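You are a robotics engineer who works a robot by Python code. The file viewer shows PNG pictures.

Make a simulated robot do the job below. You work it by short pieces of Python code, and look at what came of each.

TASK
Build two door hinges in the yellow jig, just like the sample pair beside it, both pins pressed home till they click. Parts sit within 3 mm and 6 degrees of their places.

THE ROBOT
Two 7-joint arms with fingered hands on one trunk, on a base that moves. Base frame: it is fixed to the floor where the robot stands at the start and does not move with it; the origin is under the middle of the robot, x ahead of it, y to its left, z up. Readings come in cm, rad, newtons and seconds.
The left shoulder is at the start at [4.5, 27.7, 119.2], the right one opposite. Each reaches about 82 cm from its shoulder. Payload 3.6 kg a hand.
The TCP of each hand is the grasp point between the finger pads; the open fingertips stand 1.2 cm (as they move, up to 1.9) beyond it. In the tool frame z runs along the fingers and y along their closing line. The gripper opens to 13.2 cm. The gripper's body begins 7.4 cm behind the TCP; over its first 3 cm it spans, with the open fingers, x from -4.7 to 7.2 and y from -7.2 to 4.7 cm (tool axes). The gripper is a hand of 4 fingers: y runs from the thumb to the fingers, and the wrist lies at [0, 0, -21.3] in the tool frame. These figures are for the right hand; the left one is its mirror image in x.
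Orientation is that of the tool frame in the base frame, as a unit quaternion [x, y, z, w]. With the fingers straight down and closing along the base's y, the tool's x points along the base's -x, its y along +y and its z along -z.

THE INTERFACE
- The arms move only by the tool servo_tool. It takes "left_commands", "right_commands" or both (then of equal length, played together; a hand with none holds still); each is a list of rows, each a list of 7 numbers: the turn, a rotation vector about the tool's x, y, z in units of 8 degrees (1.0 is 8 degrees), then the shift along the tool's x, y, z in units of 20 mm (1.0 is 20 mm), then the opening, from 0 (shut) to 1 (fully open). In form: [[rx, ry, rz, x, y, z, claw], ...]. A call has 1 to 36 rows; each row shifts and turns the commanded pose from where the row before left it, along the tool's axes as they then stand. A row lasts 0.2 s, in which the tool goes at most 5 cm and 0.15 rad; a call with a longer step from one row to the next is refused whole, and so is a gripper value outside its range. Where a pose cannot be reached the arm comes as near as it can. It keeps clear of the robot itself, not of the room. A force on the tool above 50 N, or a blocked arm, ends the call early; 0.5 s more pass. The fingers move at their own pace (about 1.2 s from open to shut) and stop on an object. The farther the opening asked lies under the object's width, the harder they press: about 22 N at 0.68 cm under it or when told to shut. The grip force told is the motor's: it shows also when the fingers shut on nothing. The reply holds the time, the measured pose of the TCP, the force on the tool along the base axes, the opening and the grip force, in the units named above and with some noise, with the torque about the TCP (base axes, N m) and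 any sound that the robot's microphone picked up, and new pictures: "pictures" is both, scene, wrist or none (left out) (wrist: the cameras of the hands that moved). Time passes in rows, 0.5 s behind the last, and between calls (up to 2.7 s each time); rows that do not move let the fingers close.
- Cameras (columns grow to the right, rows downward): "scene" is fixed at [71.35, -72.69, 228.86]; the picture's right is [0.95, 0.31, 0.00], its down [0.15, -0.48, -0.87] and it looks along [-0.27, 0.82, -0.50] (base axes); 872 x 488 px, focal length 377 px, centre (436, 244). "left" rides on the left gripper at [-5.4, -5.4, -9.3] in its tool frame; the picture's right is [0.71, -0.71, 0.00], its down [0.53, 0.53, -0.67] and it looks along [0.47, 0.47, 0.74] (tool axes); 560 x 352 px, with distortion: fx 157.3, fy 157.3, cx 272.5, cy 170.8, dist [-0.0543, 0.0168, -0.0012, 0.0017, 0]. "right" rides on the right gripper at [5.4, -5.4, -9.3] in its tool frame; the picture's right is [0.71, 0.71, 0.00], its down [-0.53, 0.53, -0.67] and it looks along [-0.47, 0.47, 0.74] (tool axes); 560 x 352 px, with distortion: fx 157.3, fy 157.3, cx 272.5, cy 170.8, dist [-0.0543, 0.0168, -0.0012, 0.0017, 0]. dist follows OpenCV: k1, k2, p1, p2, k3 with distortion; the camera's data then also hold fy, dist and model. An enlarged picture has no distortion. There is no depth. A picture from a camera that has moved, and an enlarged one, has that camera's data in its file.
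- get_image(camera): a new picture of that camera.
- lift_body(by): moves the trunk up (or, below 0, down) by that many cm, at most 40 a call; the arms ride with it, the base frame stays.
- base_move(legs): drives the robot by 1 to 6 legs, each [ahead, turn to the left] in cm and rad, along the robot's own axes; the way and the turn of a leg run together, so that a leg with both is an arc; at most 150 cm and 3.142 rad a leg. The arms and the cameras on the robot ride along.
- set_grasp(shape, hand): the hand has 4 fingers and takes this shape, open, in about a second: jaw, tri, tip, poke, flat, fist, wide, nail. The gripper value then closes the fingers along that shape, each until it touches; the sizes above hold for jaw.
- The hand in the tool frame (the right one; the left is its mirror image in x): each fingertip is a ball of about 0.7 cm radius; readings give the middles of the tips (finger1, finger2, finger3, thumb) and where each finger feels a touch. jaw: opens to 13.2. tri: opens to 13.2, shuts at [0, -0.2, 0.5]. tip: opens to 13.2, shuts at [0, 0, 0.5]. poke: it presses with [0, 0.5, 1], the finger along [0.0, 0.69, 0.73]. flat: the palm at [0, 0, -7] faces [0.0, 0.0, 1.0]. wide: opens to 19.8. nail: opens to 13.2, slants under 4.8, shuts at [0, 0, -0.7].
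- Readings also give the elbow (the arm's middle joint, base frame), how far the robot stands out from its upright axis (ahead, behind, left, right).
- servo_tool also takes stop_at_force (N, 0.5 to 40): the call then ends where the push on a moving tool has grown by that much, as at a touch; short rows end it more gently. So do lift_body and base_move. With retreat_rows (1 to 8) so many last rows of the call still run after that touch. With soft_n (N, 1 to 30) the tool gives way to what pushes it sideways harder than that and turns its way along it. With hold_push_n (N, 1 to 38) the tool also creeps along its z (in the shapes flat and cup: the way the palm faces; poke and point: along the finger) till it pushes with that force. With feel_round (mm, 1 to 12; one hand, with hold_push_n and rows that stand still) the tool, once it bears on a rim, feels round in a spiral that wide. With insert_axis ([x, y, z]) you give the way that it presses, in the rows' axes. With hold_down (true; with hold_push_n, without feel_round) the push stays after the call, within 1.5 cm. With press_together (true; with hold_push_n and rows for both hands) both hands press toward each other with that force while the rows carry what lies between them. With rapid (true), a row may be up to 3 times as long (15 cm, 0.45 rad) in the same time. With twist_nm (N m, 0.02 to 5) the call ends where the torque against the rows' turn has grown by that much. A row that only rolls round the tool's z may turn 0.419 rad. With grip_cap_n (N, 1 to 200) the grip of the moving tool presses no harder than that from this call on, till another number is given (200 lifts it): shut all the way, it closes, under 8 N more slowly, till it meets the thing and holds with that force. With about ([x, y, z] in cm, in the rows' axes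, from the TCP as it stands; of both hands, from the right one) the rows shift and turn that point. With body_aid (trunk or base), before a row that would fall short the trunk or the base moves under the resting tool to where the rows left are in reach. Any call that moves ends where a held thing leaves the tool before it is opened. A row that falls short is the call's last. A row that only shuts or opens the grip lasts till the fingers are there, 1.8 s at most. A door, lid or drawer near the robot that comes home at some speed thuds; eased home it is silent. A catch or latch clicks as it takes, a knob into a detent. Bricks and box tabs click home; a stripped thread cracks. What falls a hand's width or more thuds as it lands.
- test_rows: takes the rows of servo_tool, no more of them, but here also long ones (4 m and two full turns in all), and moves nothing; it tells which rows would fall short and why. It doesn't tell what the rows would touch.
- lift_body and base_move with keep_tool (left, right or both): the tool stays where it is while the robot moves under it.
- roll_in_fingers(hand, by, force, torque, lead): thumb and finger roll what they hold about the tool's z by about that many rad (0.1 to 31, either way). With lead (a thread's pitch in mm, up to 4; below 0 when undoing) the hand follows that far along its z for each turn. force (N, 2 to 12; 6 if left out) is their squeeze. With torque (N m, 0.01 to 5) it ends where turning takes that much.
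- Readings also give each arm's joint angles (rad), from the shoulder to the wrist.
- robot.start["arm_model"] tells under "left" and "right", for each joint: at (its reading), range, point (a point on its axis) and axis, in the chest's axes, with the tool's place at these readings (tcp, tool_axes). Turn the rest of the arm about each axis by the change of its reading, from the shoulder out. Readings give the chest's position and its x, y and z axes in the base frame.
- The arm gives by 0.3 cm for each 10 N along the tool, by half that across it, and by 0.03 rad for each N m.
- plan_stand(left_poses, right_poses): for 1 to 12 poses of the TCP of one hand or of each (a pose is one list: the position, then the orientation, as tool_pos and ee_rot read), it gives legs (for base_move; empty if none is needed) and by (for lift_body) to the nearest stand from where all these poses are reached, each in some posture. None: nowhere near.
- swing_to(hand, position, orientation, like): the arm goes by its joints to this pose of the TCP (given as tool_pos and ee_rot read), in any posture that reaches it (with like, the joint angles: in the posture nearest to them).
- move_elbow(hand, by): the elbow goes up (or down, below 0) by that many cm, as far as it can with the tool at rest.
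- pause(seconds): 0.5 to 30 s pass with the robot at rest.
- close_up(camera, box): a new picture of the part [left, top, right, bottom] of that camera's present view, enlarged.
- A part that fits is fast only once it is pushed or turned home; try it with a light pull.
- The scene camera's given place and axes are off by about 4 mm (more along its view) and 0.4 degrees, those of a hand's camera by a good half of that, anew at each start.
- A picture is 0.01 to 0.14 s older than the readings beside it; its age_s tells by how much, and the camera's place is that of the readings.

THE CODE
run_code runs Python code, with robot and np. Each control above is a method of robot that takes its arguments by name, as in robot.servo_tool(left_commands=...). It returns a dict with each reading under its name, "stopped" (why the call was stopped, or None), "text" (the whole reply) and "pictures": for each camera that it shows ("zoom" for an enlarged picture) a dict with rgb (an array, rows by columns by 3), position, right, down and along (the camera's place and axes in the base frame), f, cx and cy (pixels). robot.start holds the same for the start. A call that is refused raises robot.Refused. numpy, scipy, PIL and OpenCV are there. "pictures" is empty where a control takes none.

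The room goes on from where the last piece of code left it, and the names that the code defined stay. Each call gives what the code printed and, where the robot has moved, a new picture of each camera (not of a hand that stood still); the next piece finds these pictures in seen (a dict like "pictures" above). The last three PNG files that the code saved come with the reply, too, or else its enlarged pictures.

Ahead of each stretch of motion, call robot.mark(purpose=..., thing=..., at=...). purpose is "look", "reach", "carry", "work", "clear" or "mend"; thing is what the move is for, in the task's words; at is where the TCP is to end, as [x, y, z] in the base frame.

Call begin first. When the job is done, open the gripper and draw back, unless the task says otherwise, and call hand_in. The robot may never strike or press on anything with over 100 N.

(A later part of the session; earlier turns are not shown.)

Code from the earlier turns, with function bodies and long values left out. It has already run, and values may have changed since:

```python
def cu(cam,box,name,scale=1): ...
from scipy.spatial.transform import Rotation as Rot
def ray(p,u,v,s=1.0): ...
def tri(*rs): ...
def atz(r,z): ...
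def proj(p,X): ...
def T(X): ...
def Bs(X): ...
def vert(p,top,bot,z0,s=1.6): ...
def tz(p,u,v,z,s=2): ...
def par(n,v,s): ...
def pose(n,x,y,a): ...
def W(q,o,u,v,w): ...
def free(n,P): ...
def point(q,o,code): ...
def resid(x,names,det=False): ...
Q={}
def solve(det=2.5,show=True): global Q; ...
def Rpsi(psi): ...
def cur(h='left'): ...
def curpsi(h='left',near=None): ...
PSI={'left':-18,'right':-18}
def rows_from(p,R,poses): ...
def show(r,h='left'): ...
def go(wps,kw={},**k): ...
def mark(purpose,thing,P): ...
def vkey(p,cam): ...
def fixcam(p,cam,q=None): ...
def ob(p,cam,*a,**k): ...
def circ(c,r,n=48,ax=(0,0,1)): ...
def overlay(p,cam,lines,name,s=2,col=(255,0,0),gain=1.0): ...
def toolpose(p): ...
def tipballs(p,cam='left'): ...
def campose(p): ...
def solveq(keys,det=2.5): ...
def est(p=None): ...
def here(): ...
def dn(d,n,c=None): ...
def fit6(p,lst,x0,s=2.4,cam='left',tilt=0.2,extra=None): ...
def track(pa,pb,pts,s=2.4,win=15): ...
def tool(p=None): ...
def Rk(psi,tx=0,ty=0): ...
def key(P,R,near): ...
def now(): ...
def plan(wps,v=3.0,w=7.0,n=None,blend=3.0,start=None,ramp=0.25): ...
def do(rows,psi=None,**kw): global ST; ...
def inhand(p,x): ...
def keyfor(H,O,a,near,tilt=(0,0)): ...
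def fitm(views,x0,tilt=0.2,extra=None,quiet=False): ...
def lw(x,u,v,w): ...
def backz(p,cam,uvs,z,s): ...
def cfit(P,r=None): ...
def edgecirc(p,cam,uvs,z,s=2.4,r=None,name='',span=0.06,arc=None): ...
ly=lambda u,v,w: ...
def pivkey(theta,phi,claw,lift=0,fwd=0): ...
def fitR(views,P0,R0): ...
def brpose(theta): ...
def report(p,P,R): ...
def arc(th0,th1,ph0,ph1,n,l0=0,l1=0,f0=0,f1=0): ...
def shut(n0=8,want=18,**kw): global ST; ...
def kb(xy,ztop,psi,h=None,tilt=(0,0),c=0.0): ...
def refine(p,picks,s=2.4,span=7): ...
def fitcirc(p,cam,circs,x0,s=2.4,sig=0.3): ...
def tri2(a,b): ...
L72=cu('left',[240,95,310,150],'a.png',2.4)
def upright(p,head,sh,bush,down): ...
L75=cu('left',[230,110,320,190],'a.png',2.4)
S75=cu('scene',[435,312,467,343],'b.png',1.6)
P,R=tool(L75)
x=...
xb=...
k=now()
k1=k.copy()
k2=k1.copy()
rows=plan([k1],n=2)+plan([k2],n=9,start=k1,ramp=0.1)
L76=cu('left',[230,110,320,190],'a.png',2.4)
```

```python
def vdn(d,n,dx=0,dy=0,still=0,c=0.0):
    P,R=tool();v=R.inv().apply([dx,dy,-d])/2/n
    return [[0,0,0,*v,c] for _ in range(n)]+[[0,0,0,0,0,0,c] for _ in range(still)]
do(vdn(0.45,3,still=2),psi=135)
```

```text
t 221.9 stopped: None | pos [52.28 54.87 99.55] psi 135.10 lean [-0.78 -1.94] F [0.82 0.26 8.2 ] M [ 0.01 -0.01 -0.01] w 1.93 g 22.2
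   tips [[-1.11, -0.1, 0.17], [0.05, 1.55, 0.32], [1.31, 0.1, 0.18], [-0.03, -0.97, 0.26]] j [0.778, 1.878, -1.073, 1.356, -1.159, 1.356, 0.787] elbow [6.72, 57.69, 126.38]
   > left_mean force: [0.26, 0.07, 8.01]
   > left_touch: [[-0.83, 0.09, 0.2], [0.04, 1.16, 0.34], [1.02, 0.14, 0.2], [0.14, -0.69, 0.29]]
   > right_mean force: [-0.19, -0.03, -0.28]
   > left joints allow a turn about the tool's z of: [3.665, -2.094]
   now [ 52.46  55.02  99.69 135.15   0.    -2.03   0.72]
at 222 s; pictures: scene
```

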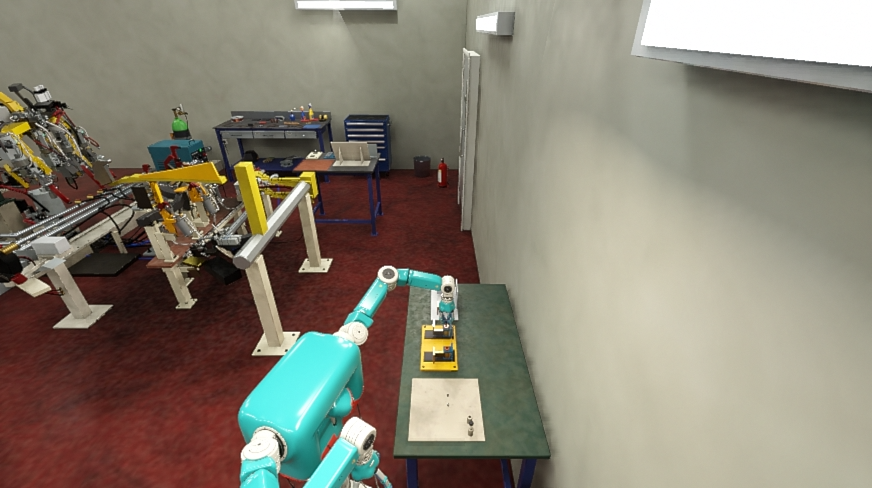

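```python
L77=cu('left',[230,110,320,190],'a.png',2.4)
overlay(L77,'left',[],'a.png',2.4,gain=1.5)
S77=cu('scene',[435,312,467,343],'b.png',1.6)
L78=cu('left',[170,50,330,150],'c.png',2.4)
overlay(L78,'left',[],'c.png',2.4,gain=1.5)
```

```text
a.png 4.33 times; it has an f, cx and cy of its own {'position': array([ 30.63,  76.06, 108.72]), 'right': array([ 0.9506,  0.3101, -0.0126]), 'down': array([ 0.2316, -0.6815,  0.6942]), 'along': array([ 0.2067, -0.6628, -0.7197]), 'f': 681.3, 'cx': 269.4, 'cy': 266.1, 'age_s': 0.026} (350, 560, 3)
b.png 15.74 times; it has an f, cx and cy of its own {'position': array([ 71.35, -72.69, 228.86]), 'right': array([0.9514, 0.3078, 0.    ]), 'down': array([ 0.1541, -0.4762, -0.8657]), 'along': array([-0.2665,  0.8237, -0.5005]), 'f': 5930.3, 'cx': 199.9, 'cy': -1070.5, 'age_s': 0.019} (488, 872, 3)
c.png 3.34 times; it has an f, cx and cy of its own {'position': array([ 30.63,  76.06, 108.72]), 'right': array([ 0.9506,  0.3101, -0.0126]), 'down': array([ 0.2316, -0.6815,  0.6942]), 'along': array([ 0.2067, -0.6628, -0.7197]), 'f': 525.7, 'cx': 360.3, 'cy': 419.7, 'age_s': 0.026} (350, 560, 3)
at 222 s; pictures: a.png, b.png, c.png
```

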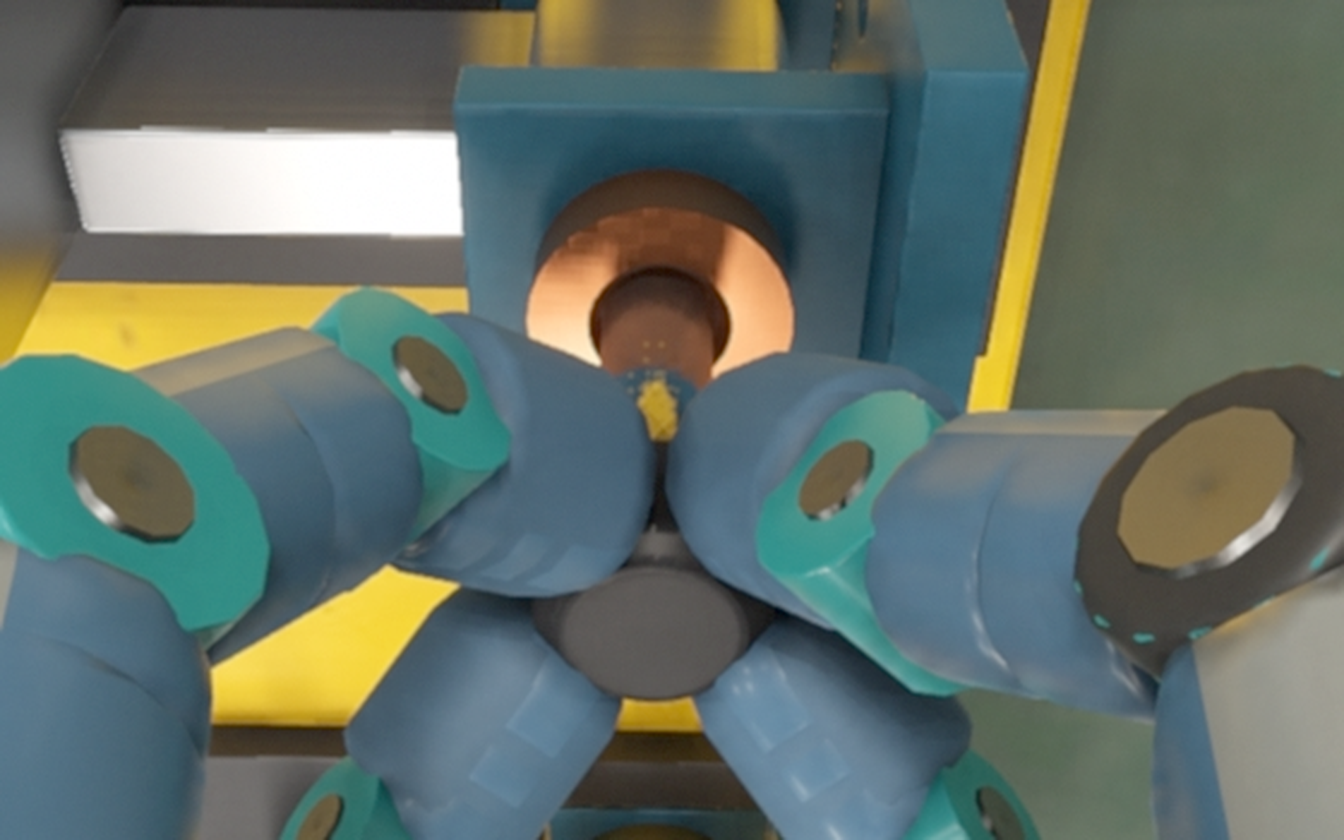

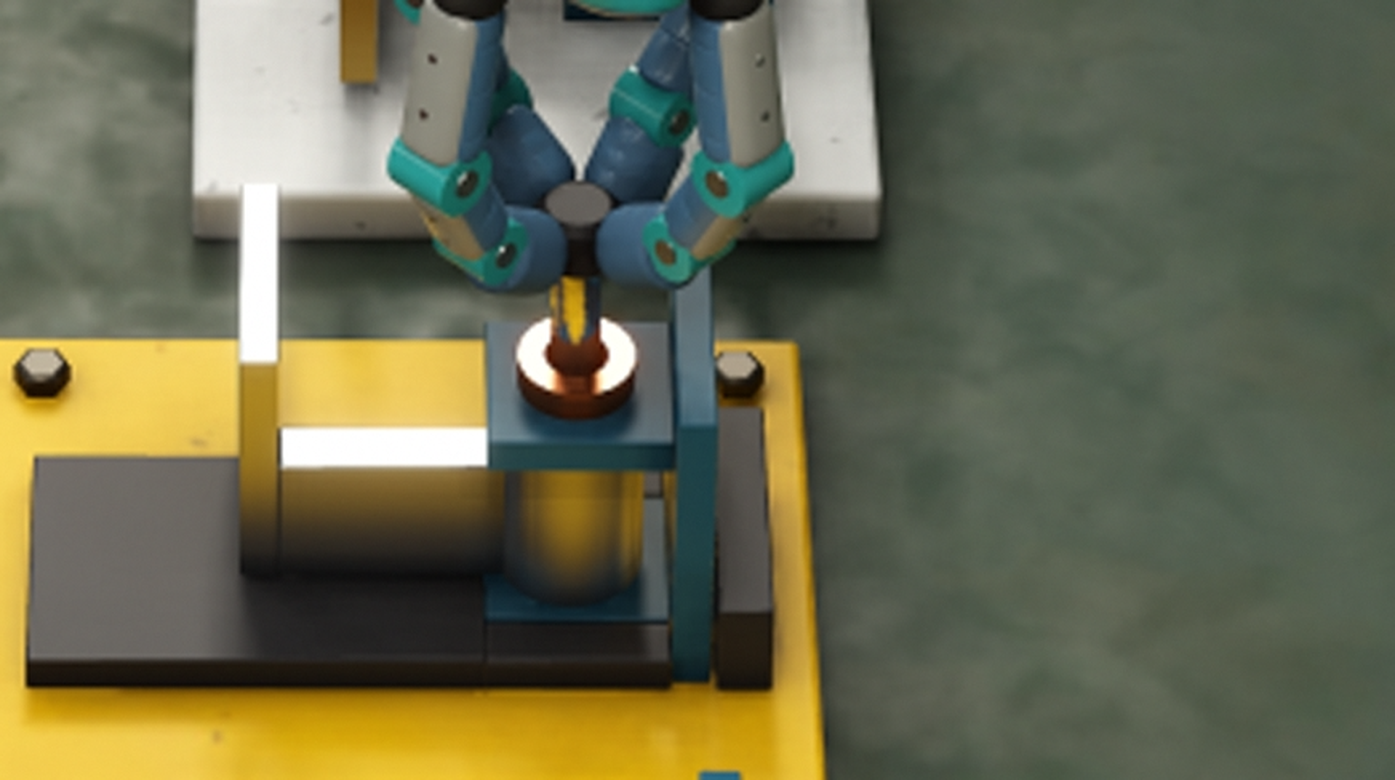

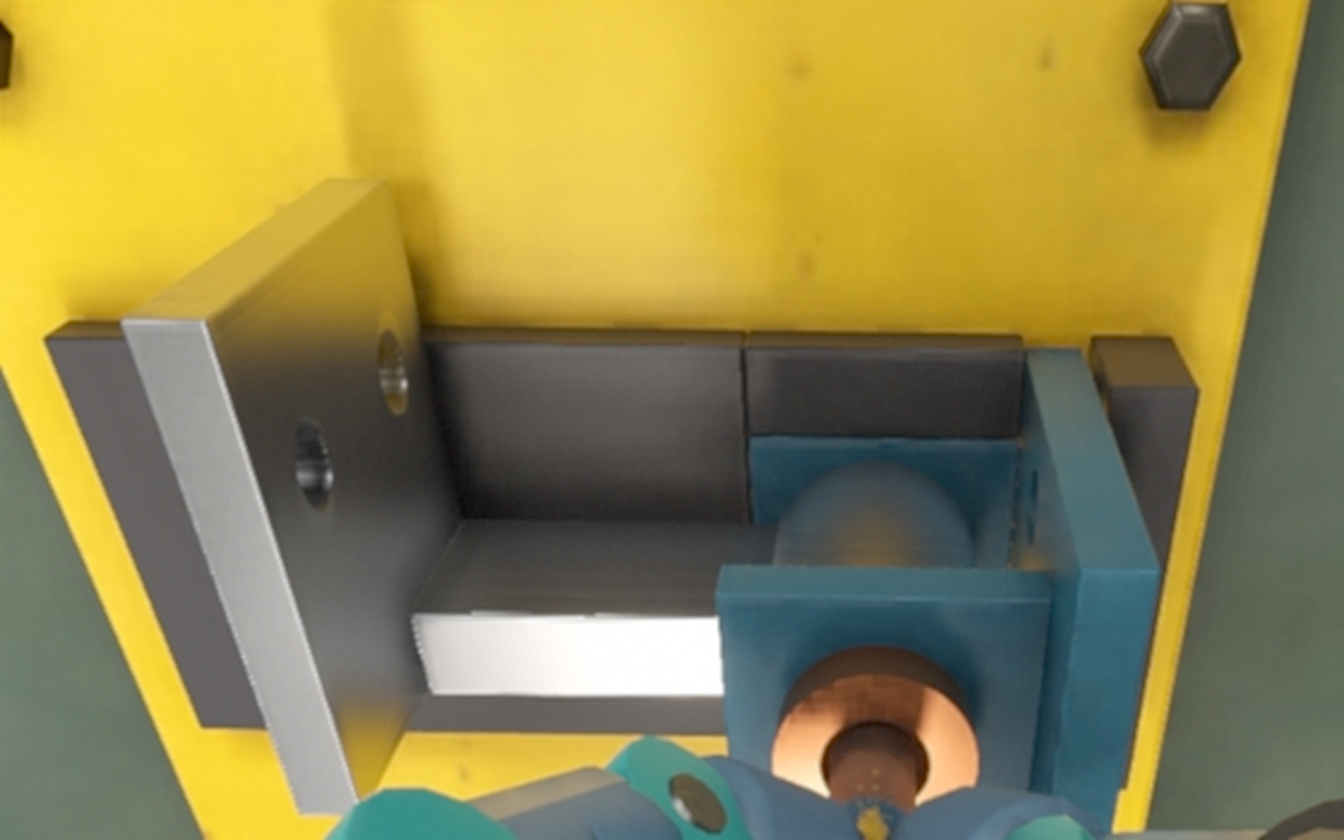

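```python
do(vdn(0.6,4,still=2),psi=135)
S78=cu('scene',[435,312,467,343],'b.png',1.6)
L79=cu('left',[230,110,320,190],'a.png',2.4)
overlay(L79,'left',[],'a.png',2.4,gain=1.5)
```

```text
t 223.6 stopped: None | pos [52.36 54.91 99.19] psi 135.10 lean [-0.72 -1.84] F [0.72 0.29 8.5 ] M [-0.04 -0.02 -0.03] w 1.86 g 21.5
   tips [[-1.11, -0.1, 0.17], [0.05, 1.55, 0.32], [1.31, 0.1, 0.18], [-0.03, -0.97, 0.26]] j [0.771, 1.874, -1.079, 1.356, -1.159, 1.34, 0.785] elbow [6.68, 58.24, 126.37]
   > left_mean force: [0.27, 0.42, 9.53]
   > left_touch: [[-0.77, 0.08, 0.23], [0.08, 1.09, 0.32], [1.0, 0.02, 0.16], [0.13, -0.76, 0.42]]
   > right_mean force: [0.22, 0.38, -0.15]
   > left joints allow a turn about the tool's z of: [3.665, -2.094]
   now [ 52.26  55.09  99.08 135.15   0.    -1.98   0.65]
b.png 15.74 times; it has an f, cx and cy of its own {'position': array([ 71.35, -72.69, 228.86]), 'right': array([0.9514, 0.3078, 0.    ]), 'down': array([ 0.1541, -0.4762, -0.8657]), 'along': array([-0.2665,  0.8237, -0.5005]), 'f': 5930.3, 'cx': 199.9, 'cy': -1070.5, 'age_s': 0.02} (488, 872, 3)
a.png 4.33 times; it has an f, cx and cy of its own {'position': array([ 30.41,  76.05, 108.11]), 'right': array([ 0.9507,  0.3101, -0.0114]), 'down': array([ 0.231 , -0.6823,  0.6936]), 'along': array([ 0.2073, -0.6621, -0.7202]), 'f': 681.3, 'cx': 269.4, 'cy': 266.1, 'age_s': 0.026} (350, 560, 3)
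at 224 s; pictures: scene, left, b.png, a.png
```

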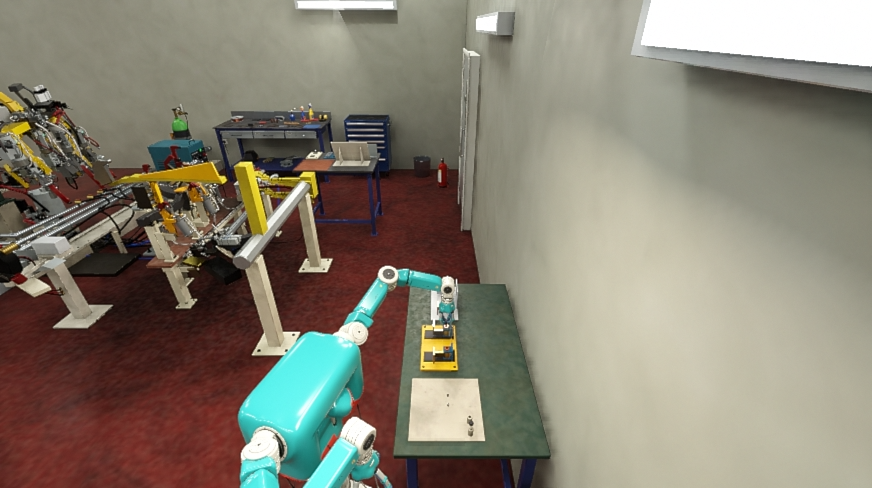

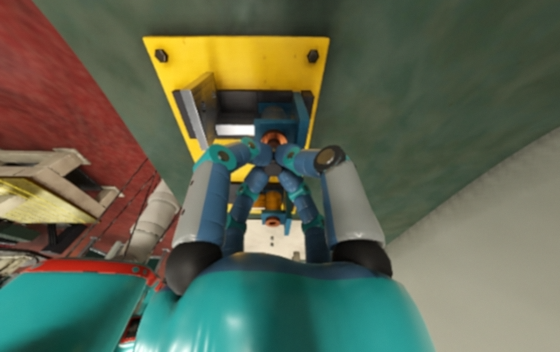

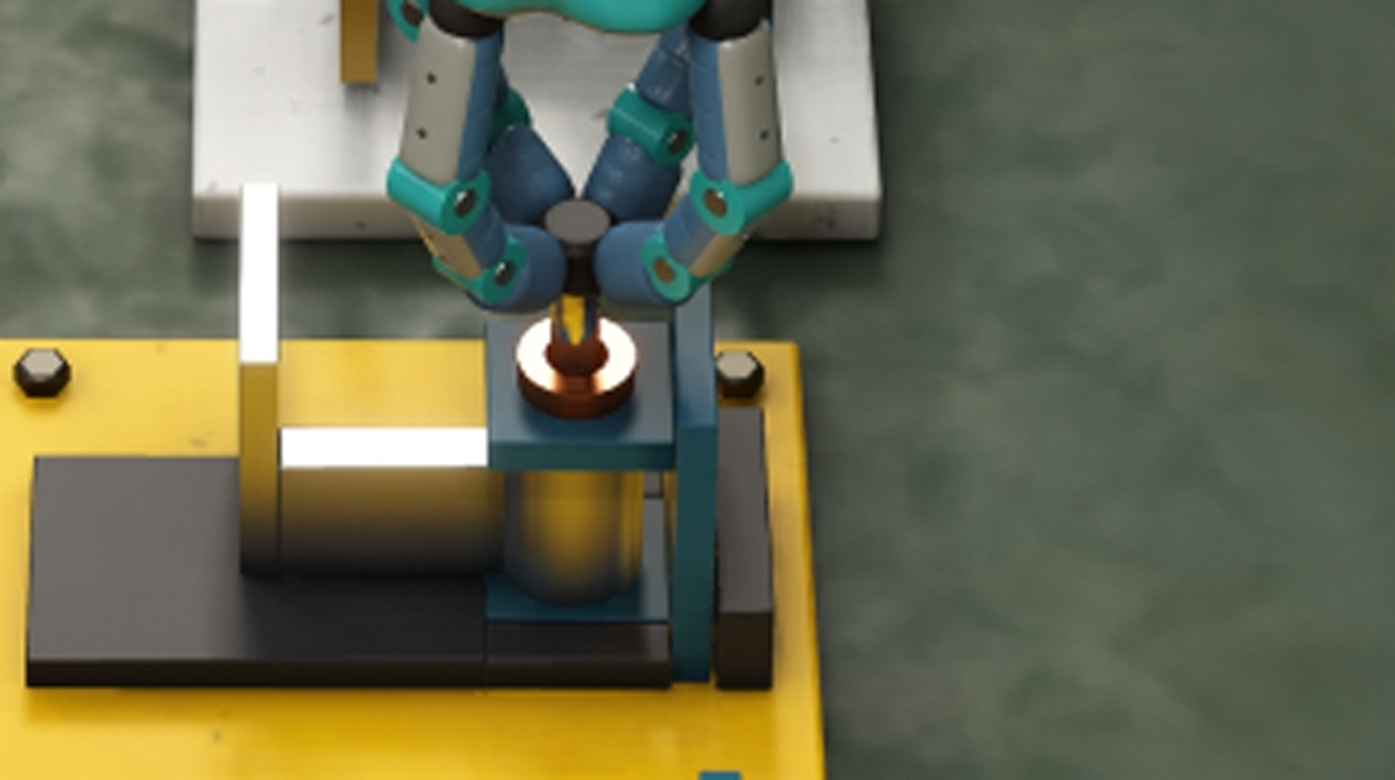

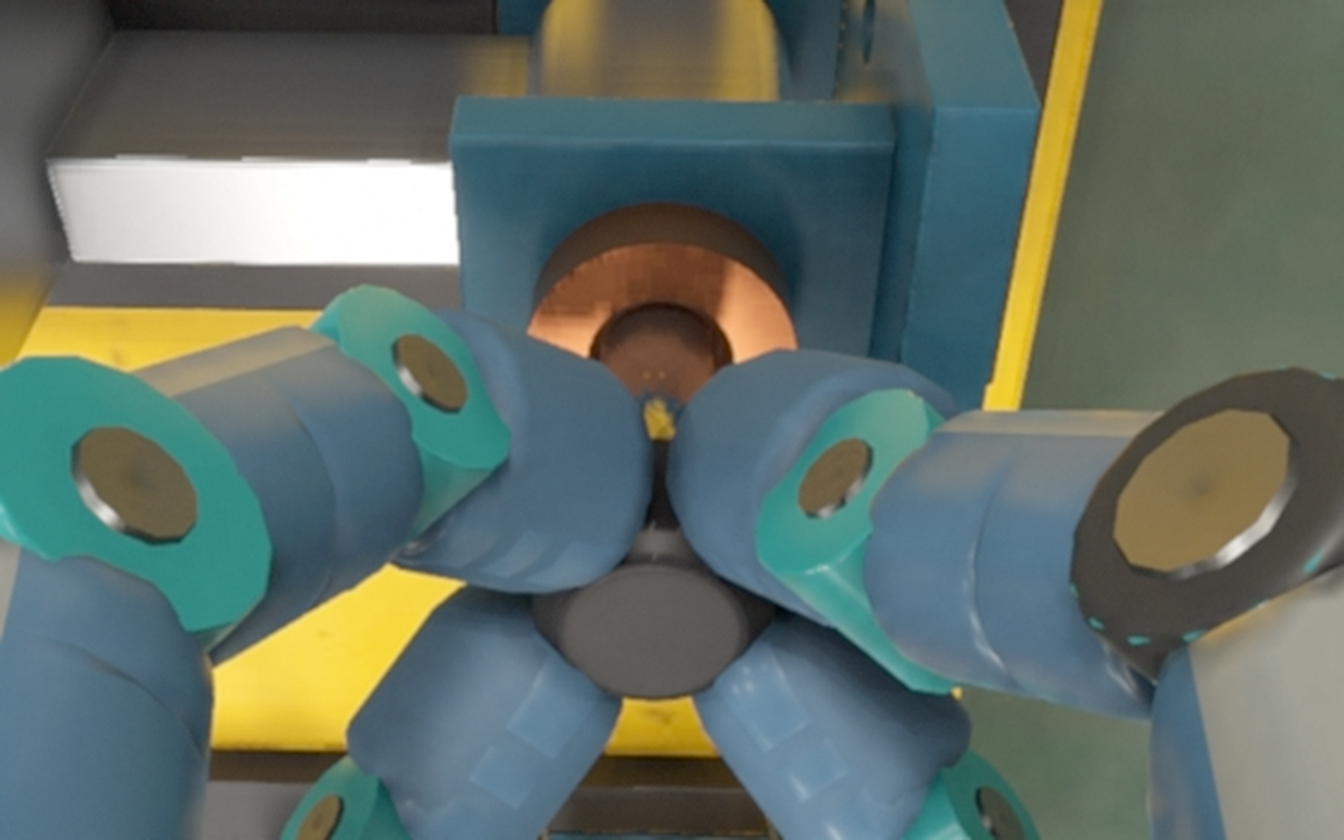

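```python
do(vdn(1.6,7,dx=0.03,dy=0.03)+vdn(1.45,11),psi=135,stop_at_force=19)
S79=cu('scene',[435,312,467,343],'b.png',1.6)
L80=cu('left',[230,110,320,190],'a.png',2.4)
overlay(L80,'left',[],'a.png',2.4,gain=1.5)
```

```text
t 227.5 stopped: None | pos [52.36 54.92 96.61] psi 135.10 lean [-0.43 -2.02] F [-1.17  0.27 19.7 ] M [-0.05 -0.03  0.02] w 1.93 g 22.0
   tips [[-1.07, 0.02, 0.07], [0.05, 1.55, 0.32], [1.31, 0.1, 0.18], [-0.03, -0.97, 0.26]] j [0.735, 1.848, -1.098, 1.356, -1.159, 1.276, 0.784] elbow [7.15, 58.11, 125.69]
   > left_touch: [[-0.84, 0.08, 0.09], [0.13, 1.19, 0.33], [1.03, 0.03, 0.17], [0.07, -0.65, 0.34]]
   > left joints allow a turn about the tool's z of: [3.665, -2.094]
   > heard: snap
   now [ 52.41  55.05  96.75 135.23   0.    -2.04   0.43]
b.png 15.74 times; it has an f, cx and cy of its own {'position': array([ 71.35, -72.69, 228.86]), 'right': array([0.9514, 0.3078, 0.    ]), 'down': array([ 0.1541, -0.4762, -0.8657]), 'along': array([-0.2665,  0.8237, -0.5005]), 'f': 5930.3, 'cx': 199.9, 'cy': -1070.5, 'age_s': 0.021} (488, 872, 3)
a.png 4.33 times; it has an f, cx and cy of its own {'position': array([ 30.52,  76.06, 105.77]), 'right': array([ 0.9503,  0.3115, -0.0077]), 'down': array([ 0.2293, -0.6821,  0.6944]), 'along': array([ 0.2111, -0.6616, -0.7196]), 'f': 681.3, 'cx': 269.4, 'cy': 266.1, 'age_s': 0.027} (350, 560, 3)
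at 228 s; pictures: scene, left, b.png, a.png
```

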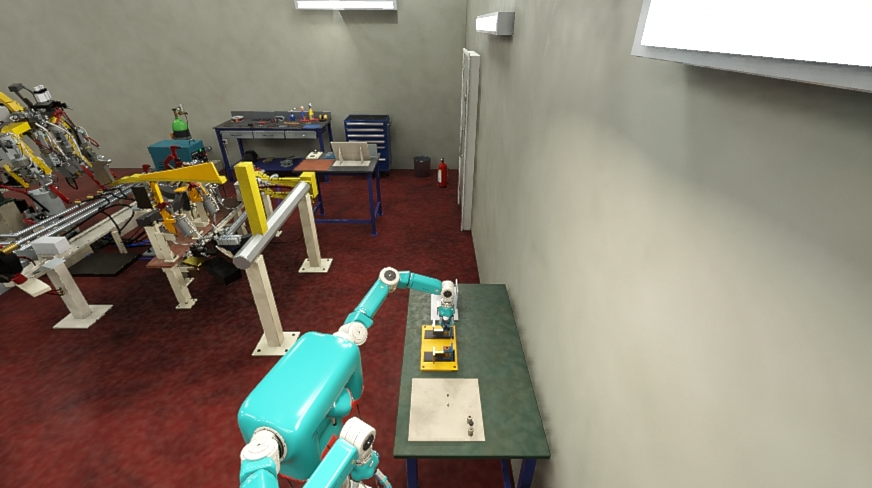

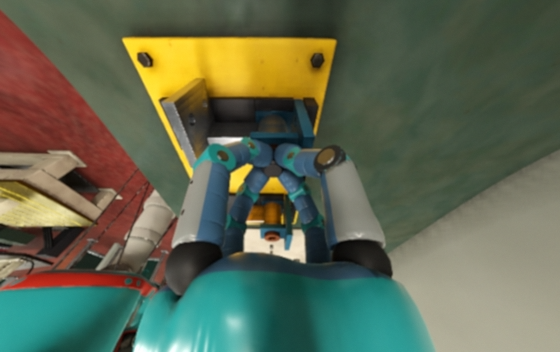

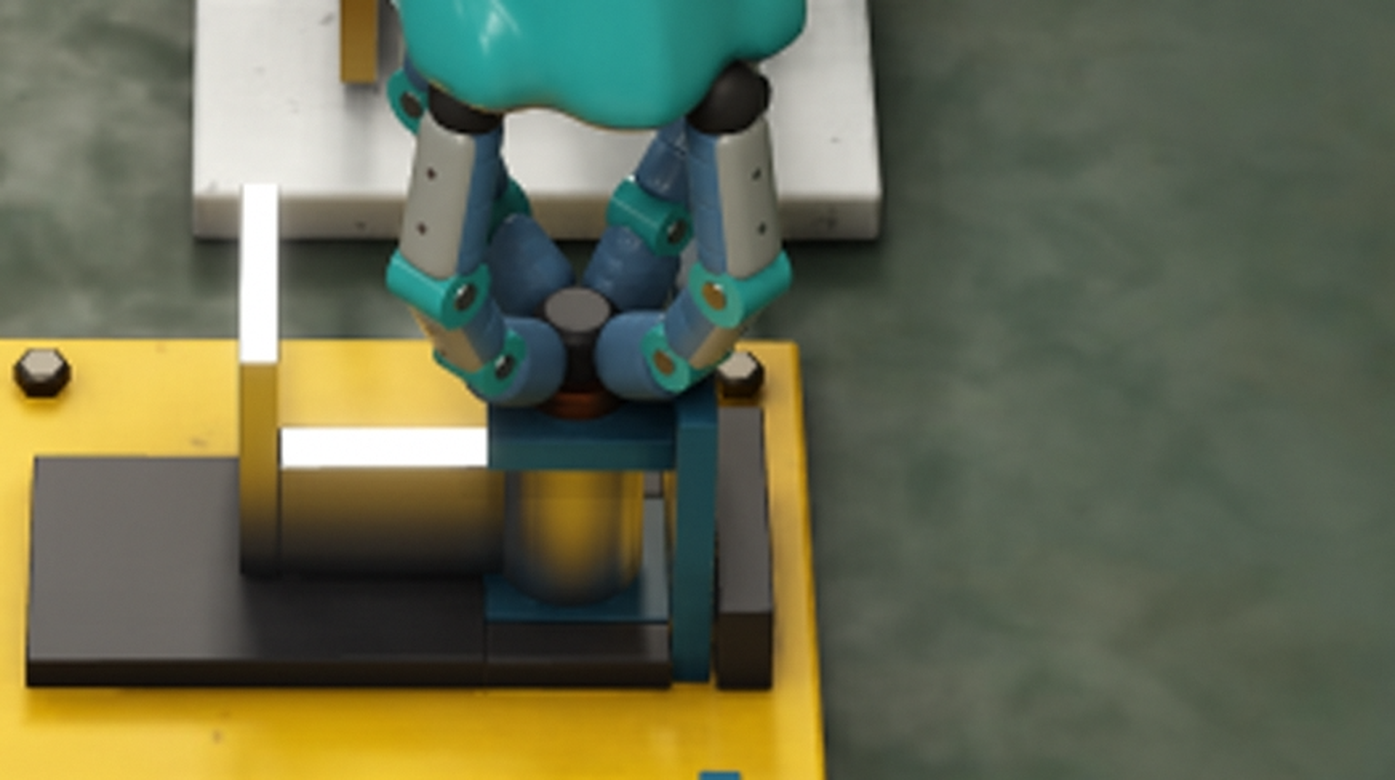

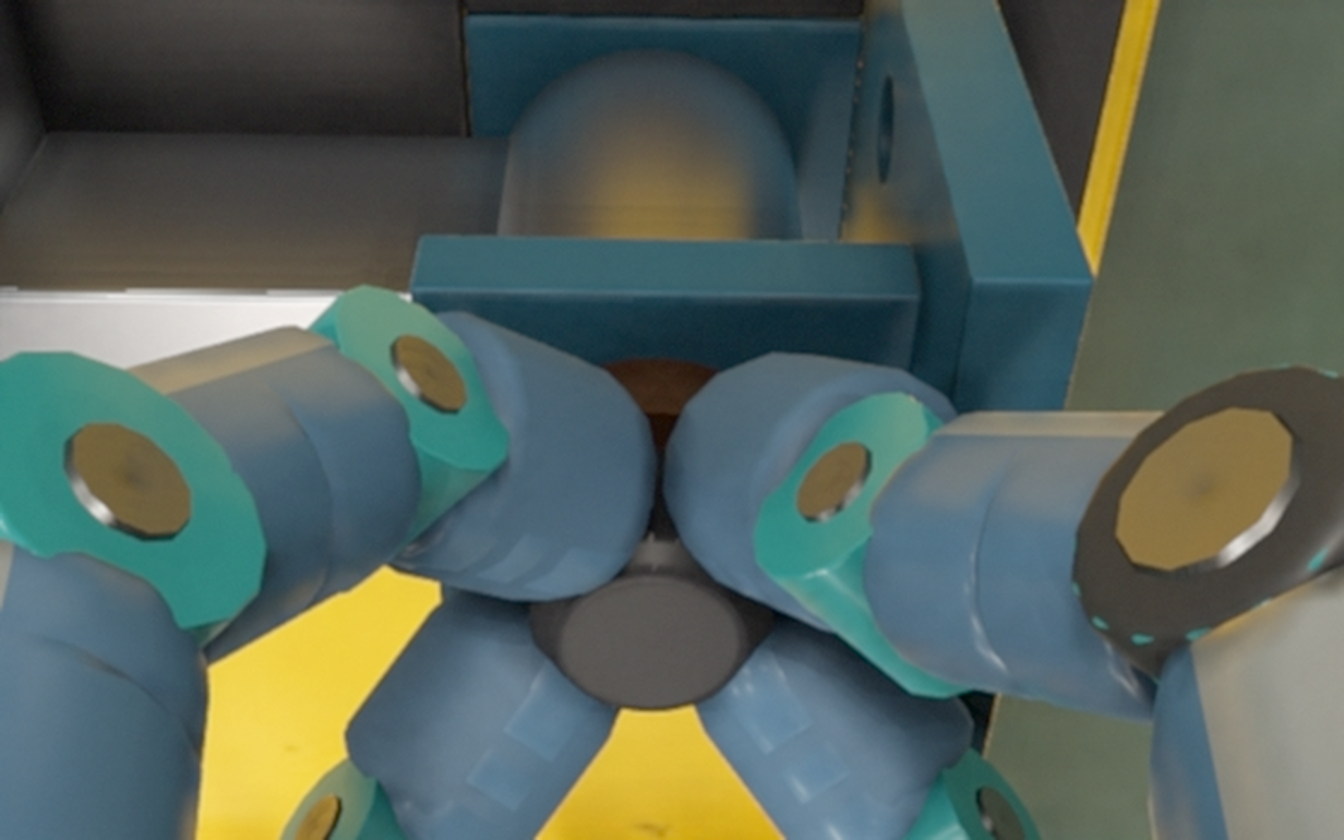

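```python
print('head',tri2((L80,'left',652,641,2.4),(S79,'scene',577,309,1.6)))
mark('work','pin (first): light pull',now()+np.array([0,0,0.3,0,0,0,0]))
do(vdn(-1.0,5,still=2),psi=135)
S80=cu('scene',[435,312,467,343],'b.png',1.6)
L81=cu('left',[230,110,320,190],'a.png',2.4)
overlay(L81,'left',[],'a.png',2.4,gain=1.5)
```

```text
head (array([52.2642201 , 54.72961992, 96.93      ]), [0.0, 0.0])
t 229.0 stopped: None | pos [52.5  54.84 96.84] psi 135.10 lean [-0.74 -2.1 ] F [0.82 0.58 5.7 ] M [-0.   -0.01  0.01] w 1.93 g 21.9
   tips [[-1.07, 0.02, 0.07], [0.05, 1.55, 0.32], [1.31, 0.1, 0.18], [-0.03, -0.97, 0.26]] j [0.737, 1.85, -1.094, 1.358, -1.157, 1.286, 0.784] elbow [7.2, 58.1, 125.47]
   > left_mean force: [0.74, 0.58, 5.39]
   > left_touch: [[-0.63, 0.15, 0.12], [0.08, 1.12, 0.3], [0.99, 0.13, 0.22], [0.12, -0.56, 0.34]]
   > right_mean force: [-0.21, 0.26, -0.41]
   > left joints allow a turn about the tool's z of: [3.665, -2.094]
   now [ 52.35  55.01  96.73 135.1    0.    -2.08   0.8 ]
b.png 15.74 times; it has an f, cx and cy of its own {'position': array([ 71.35, -72.69, 228.86]), 'right': array([0.9514, 0.3078, 0.    ]), 'down': array([ 0.1541, -0.4762, -0.8657]), 'along': array([-0.2665,  0.8237, -0.5005]), 'f': 5930.3, 'cx': 199.9, 'cy': -1070.5, 'age_s': 0.034} (488, 872, 3)
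a.png 4.33 times; it has an f, cx and cy of its own {'position': array([ 30.54,  76.03, 105.75]), 'right': array([ 0.9509,  0.3092, -0.0141]), 'down': array([ 0.2316, -0.6809,  0.6948]), 'along': array([ 0.2053, -0.664 , -0.7191]), 'f': 681.3, 'cx': 269.4, 'cy': 266.1, 'age_s': 0.041} (350, 560, 3)
at 229 s; pictures: scene, b.png, a.png
```

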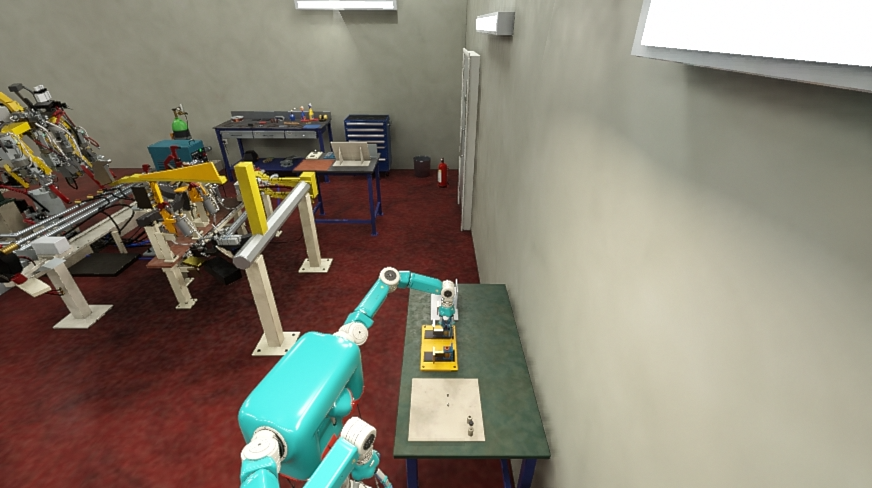

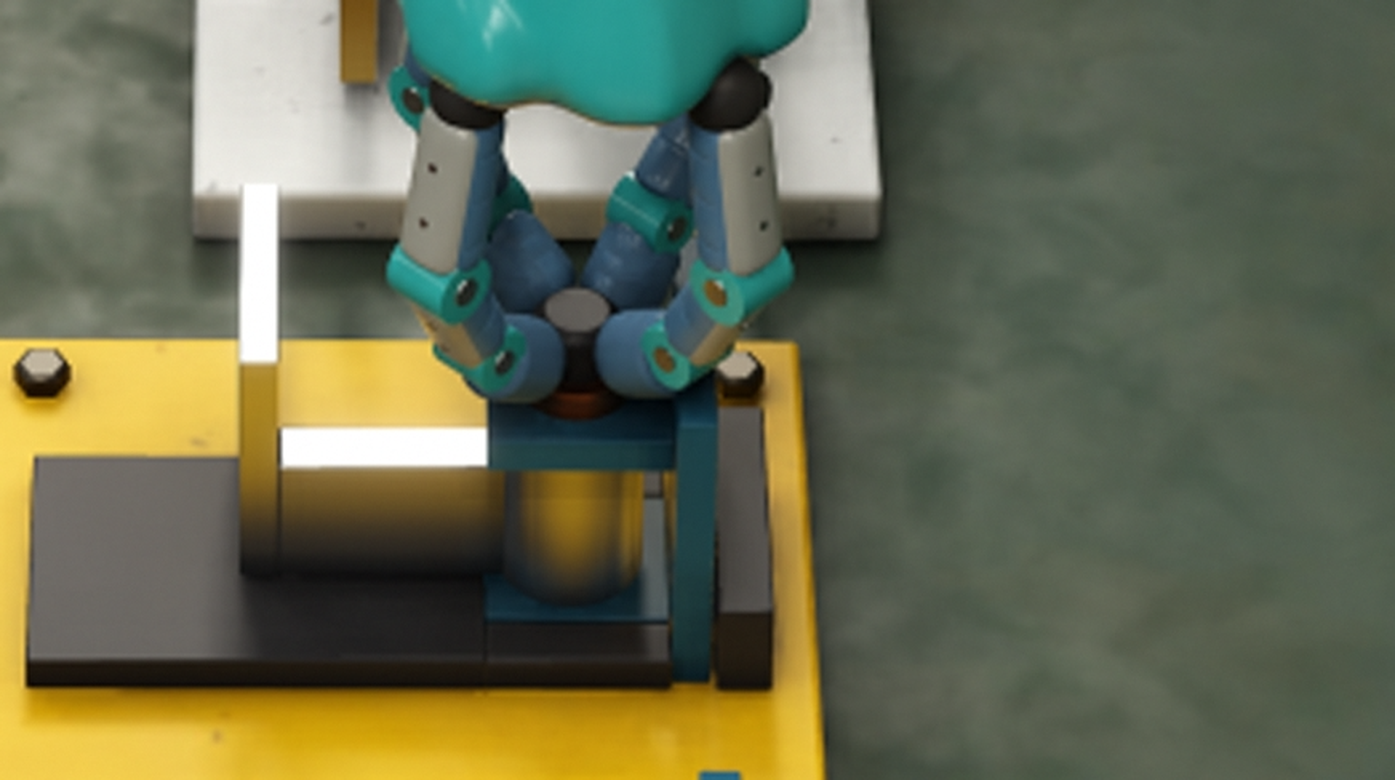

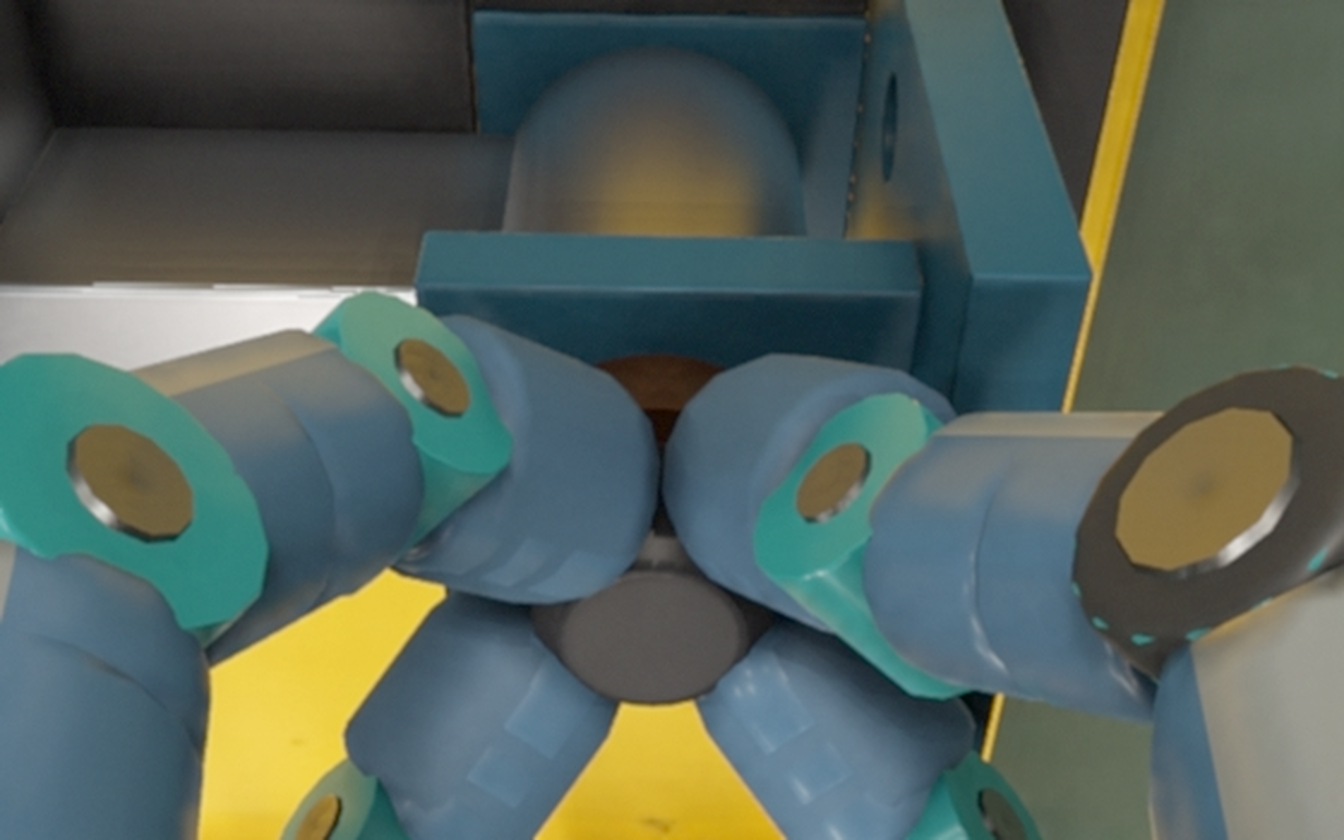

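```python
do(vdn(-0.5,3,still=2),psi=135)
S81=cu('scene',[435,312,467,343],'b.png',1.6)
L82=cu('left',[230,110,320,190],'a.png',2.4)
overlay(L82,'left',[],'a.png',2.4,gain=1.5)
```

```text
t 230.1 stopped: None | pos [52.34 54.9  96.76] psi 135.10 lean [-1.1  -2.02] F [ 0.89 -0.18 -4.7 ] M [ 0.   -0.03 -0.03] w 1.92 g 22.2
   tips [[-1.07, 0.02, 0.07], [0.05, 1.55, 0.32], [1.27, -0.01, 0.27], [-0.03, -0.97, 0.26]] j [0.738, 1.852, -1.093, 1.36, -1.159, 1.295, 0.785] elbow [7.2, 58.1, 125.47]
   > left_mean force: [0.77, 0.09, -3.93]
   > left_touch: [[-0.66, 0.05, 0.23], [0.09, 1.15, 0.26], [0.95, 0.11, 0.26], [0.17, -0.62, 0.36]]
   > right_mean force: [0.1, -0.13, -0.21]
   > left joints allow a turn about the tool's z of: [3.665, -2.094]
   now [ 52.26  54.93  96.91 135.13   0.    -2.11   1.  ]
b.png 15.74 times; it has an f, cx and cy of its own {'position': array([ 71.35, -72.69, 228.86]), 'right': array([0.9514, 0.3078, 0.    ]), 'down': array([ 0.1541, -0.4762, -0.8657]), 'along': array([-0.2665,  0.8237, -0.5005]), 'f': 5930.3, 'cx': 199.9, 'cy': -1070.5, 'age_s': 0.034} (488, 872, 3)
a.png 4.33 times; it has an f, cx and cy of its own {'position': array([ 30.51,  75.94, 105.92]), 'right': array([ 0.9507,  0.3096, -0.0176]), 'down': array([ 0.2342, -0.6796,  0.6952]), 'along': array([ 0.2033, -0.665 , -0.7186]), 'f': 681.3, 'cx': 269.4, 'cy': 266.1, 'age_s': 0.041} (350, 560, 3)
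at 230 s; pictures: scene, b.png, a.png
```

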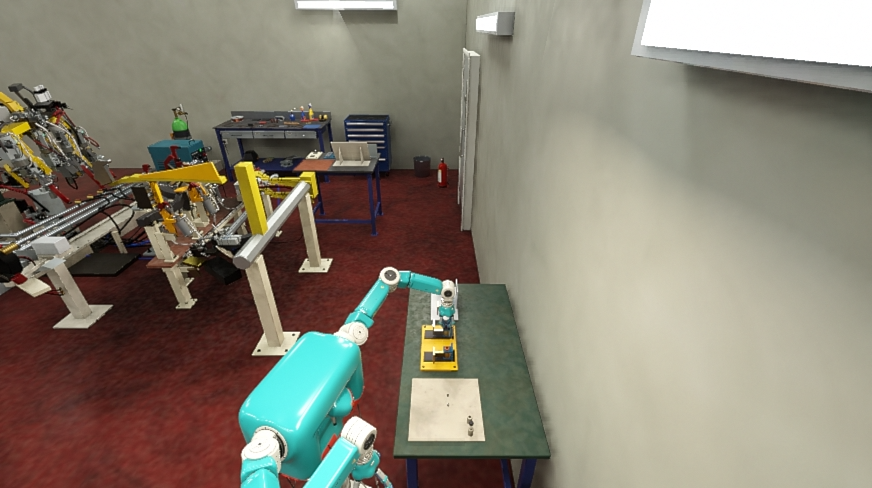

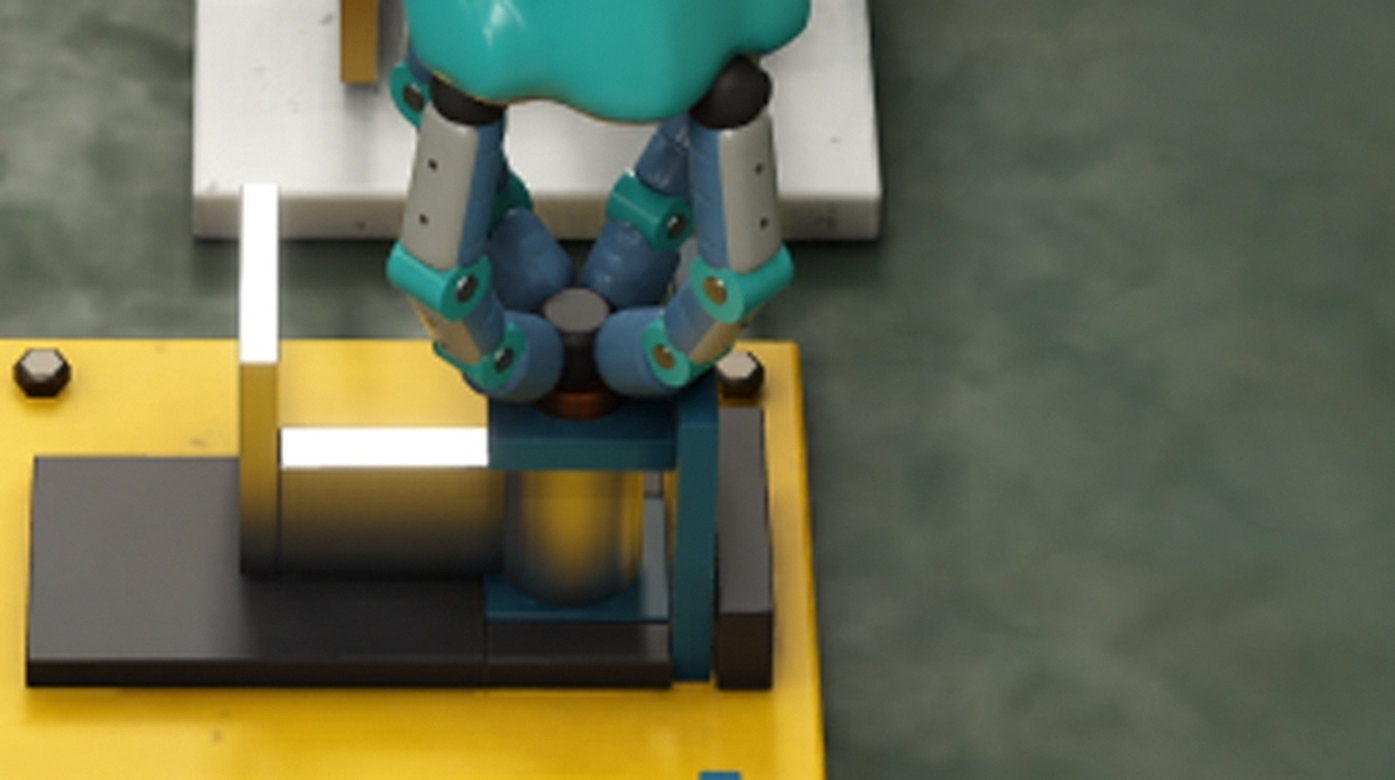

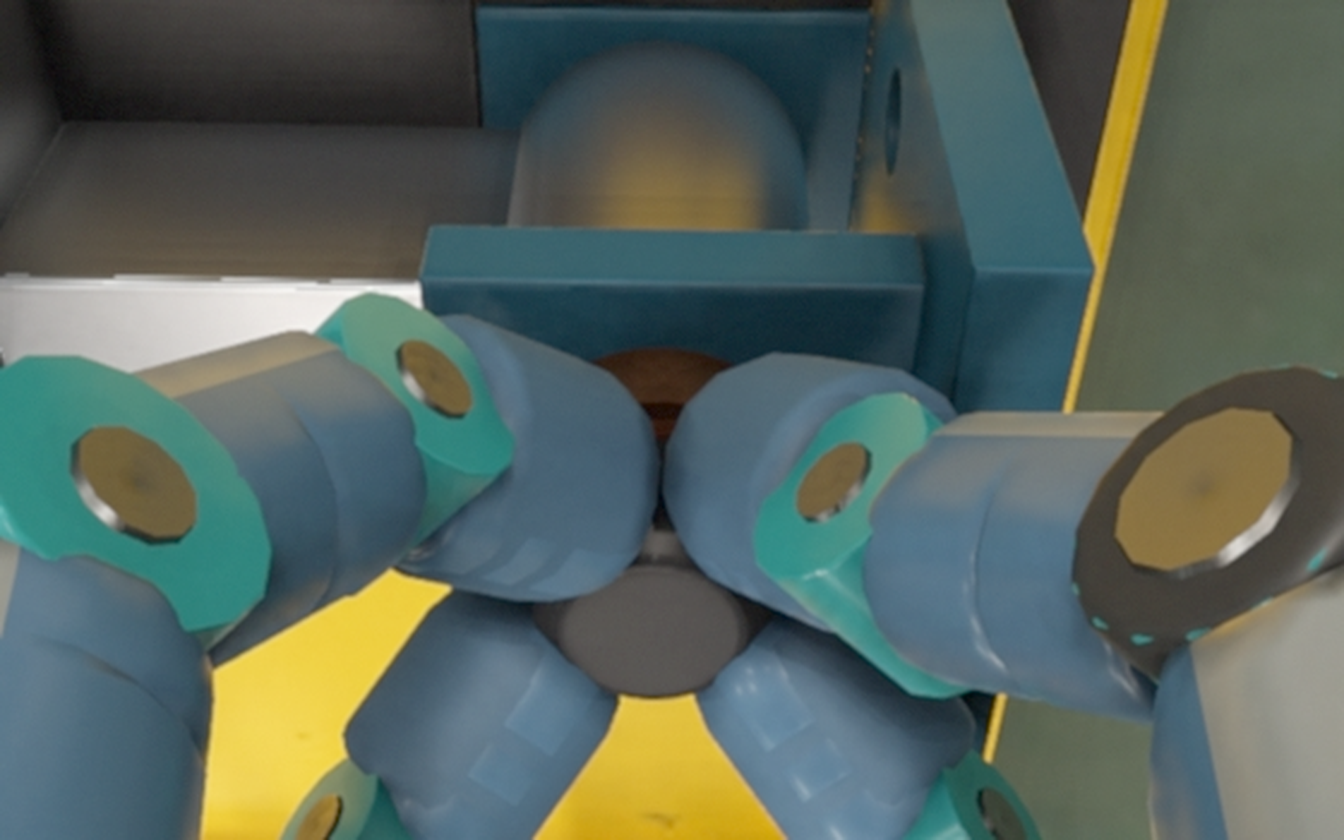

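```python
k0=now()
ka=k0.copy();ka[:3]+=[-0.13,-0.2,0.1];ka[4]=0.16
kb_=ka.copy();kb_[2]+=1.8;kb_[4]=0.16
mark('clear','pin (first)',kb_)
r1=plan([ka],n=3)
for r in r1: r[6]=0.16
do(r1+plan([kb_],n=3,start=ka),psi=135)
S82=cu('scene',[435,312,467,343],'b.png',1.6)
L83=cu('left',[230,110,320,190],'a.png',2.4)
overlay(L83,'left',[],'a.png',2.4,gain=1.5)
```

```text
t 232.2 stopped: None | pos [52.09 54.81 98.94] psi 134.98 lean [-0.9  -2.13] F [-0.12 -0.38 -0.2 ] M [ 0.02 -0.01  0.  ] w 2.07 g 0.1
   tips [[-1.53, 0.01, 0.42], [0.04, 1.7, 0.5], [1.68, 0.0, 0.53], [0.01, -1.57, 0.55]] j [0.757, 1.876, -1.068, 1.37, -1.159, 1.34, 0.794] elbow [6.92, 58.29, 126.37]
   > left joints allow a turn about the tool's z of: [3.665, -2.094]
   now [ 52.09  54.81  98.91 135.05   0.16  -2.09   1.01]
b.png 15.74 times; it has an f, cx and cy of its own {'position': array([ 71.35, -72.69, 228.86]), 'right': array([0.9514, 0.3078, 0.    ]), 'down': array([ 0.1541, -0.4762, -0.8657]), 'along': array([-0.2665,  0.8237, -0.5005]), 'f': 5930.3, 'cx': 199.9, 'cy': -1070.5, 'age_s': 0.022} (488, 872, 3)
a.png 4.33 times; it has an f, cx and cy of its own {'position': array([ 30.4 ,  75.77, 107.93]), 'right': array([ 0.9512,  0.3083, -0.0176]), 'down': array([ 0.2333, -0.6802,  0.6949]), 'along': array([ 0.2022, -0.665 , -0.7189]), 'f': 681.3, 'cx': 269.4, 'cy': 266.1, 'age_s': 0.028} (350, 560, 3)
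at 232 s; pictures: scene, left, b.png, a.png
```

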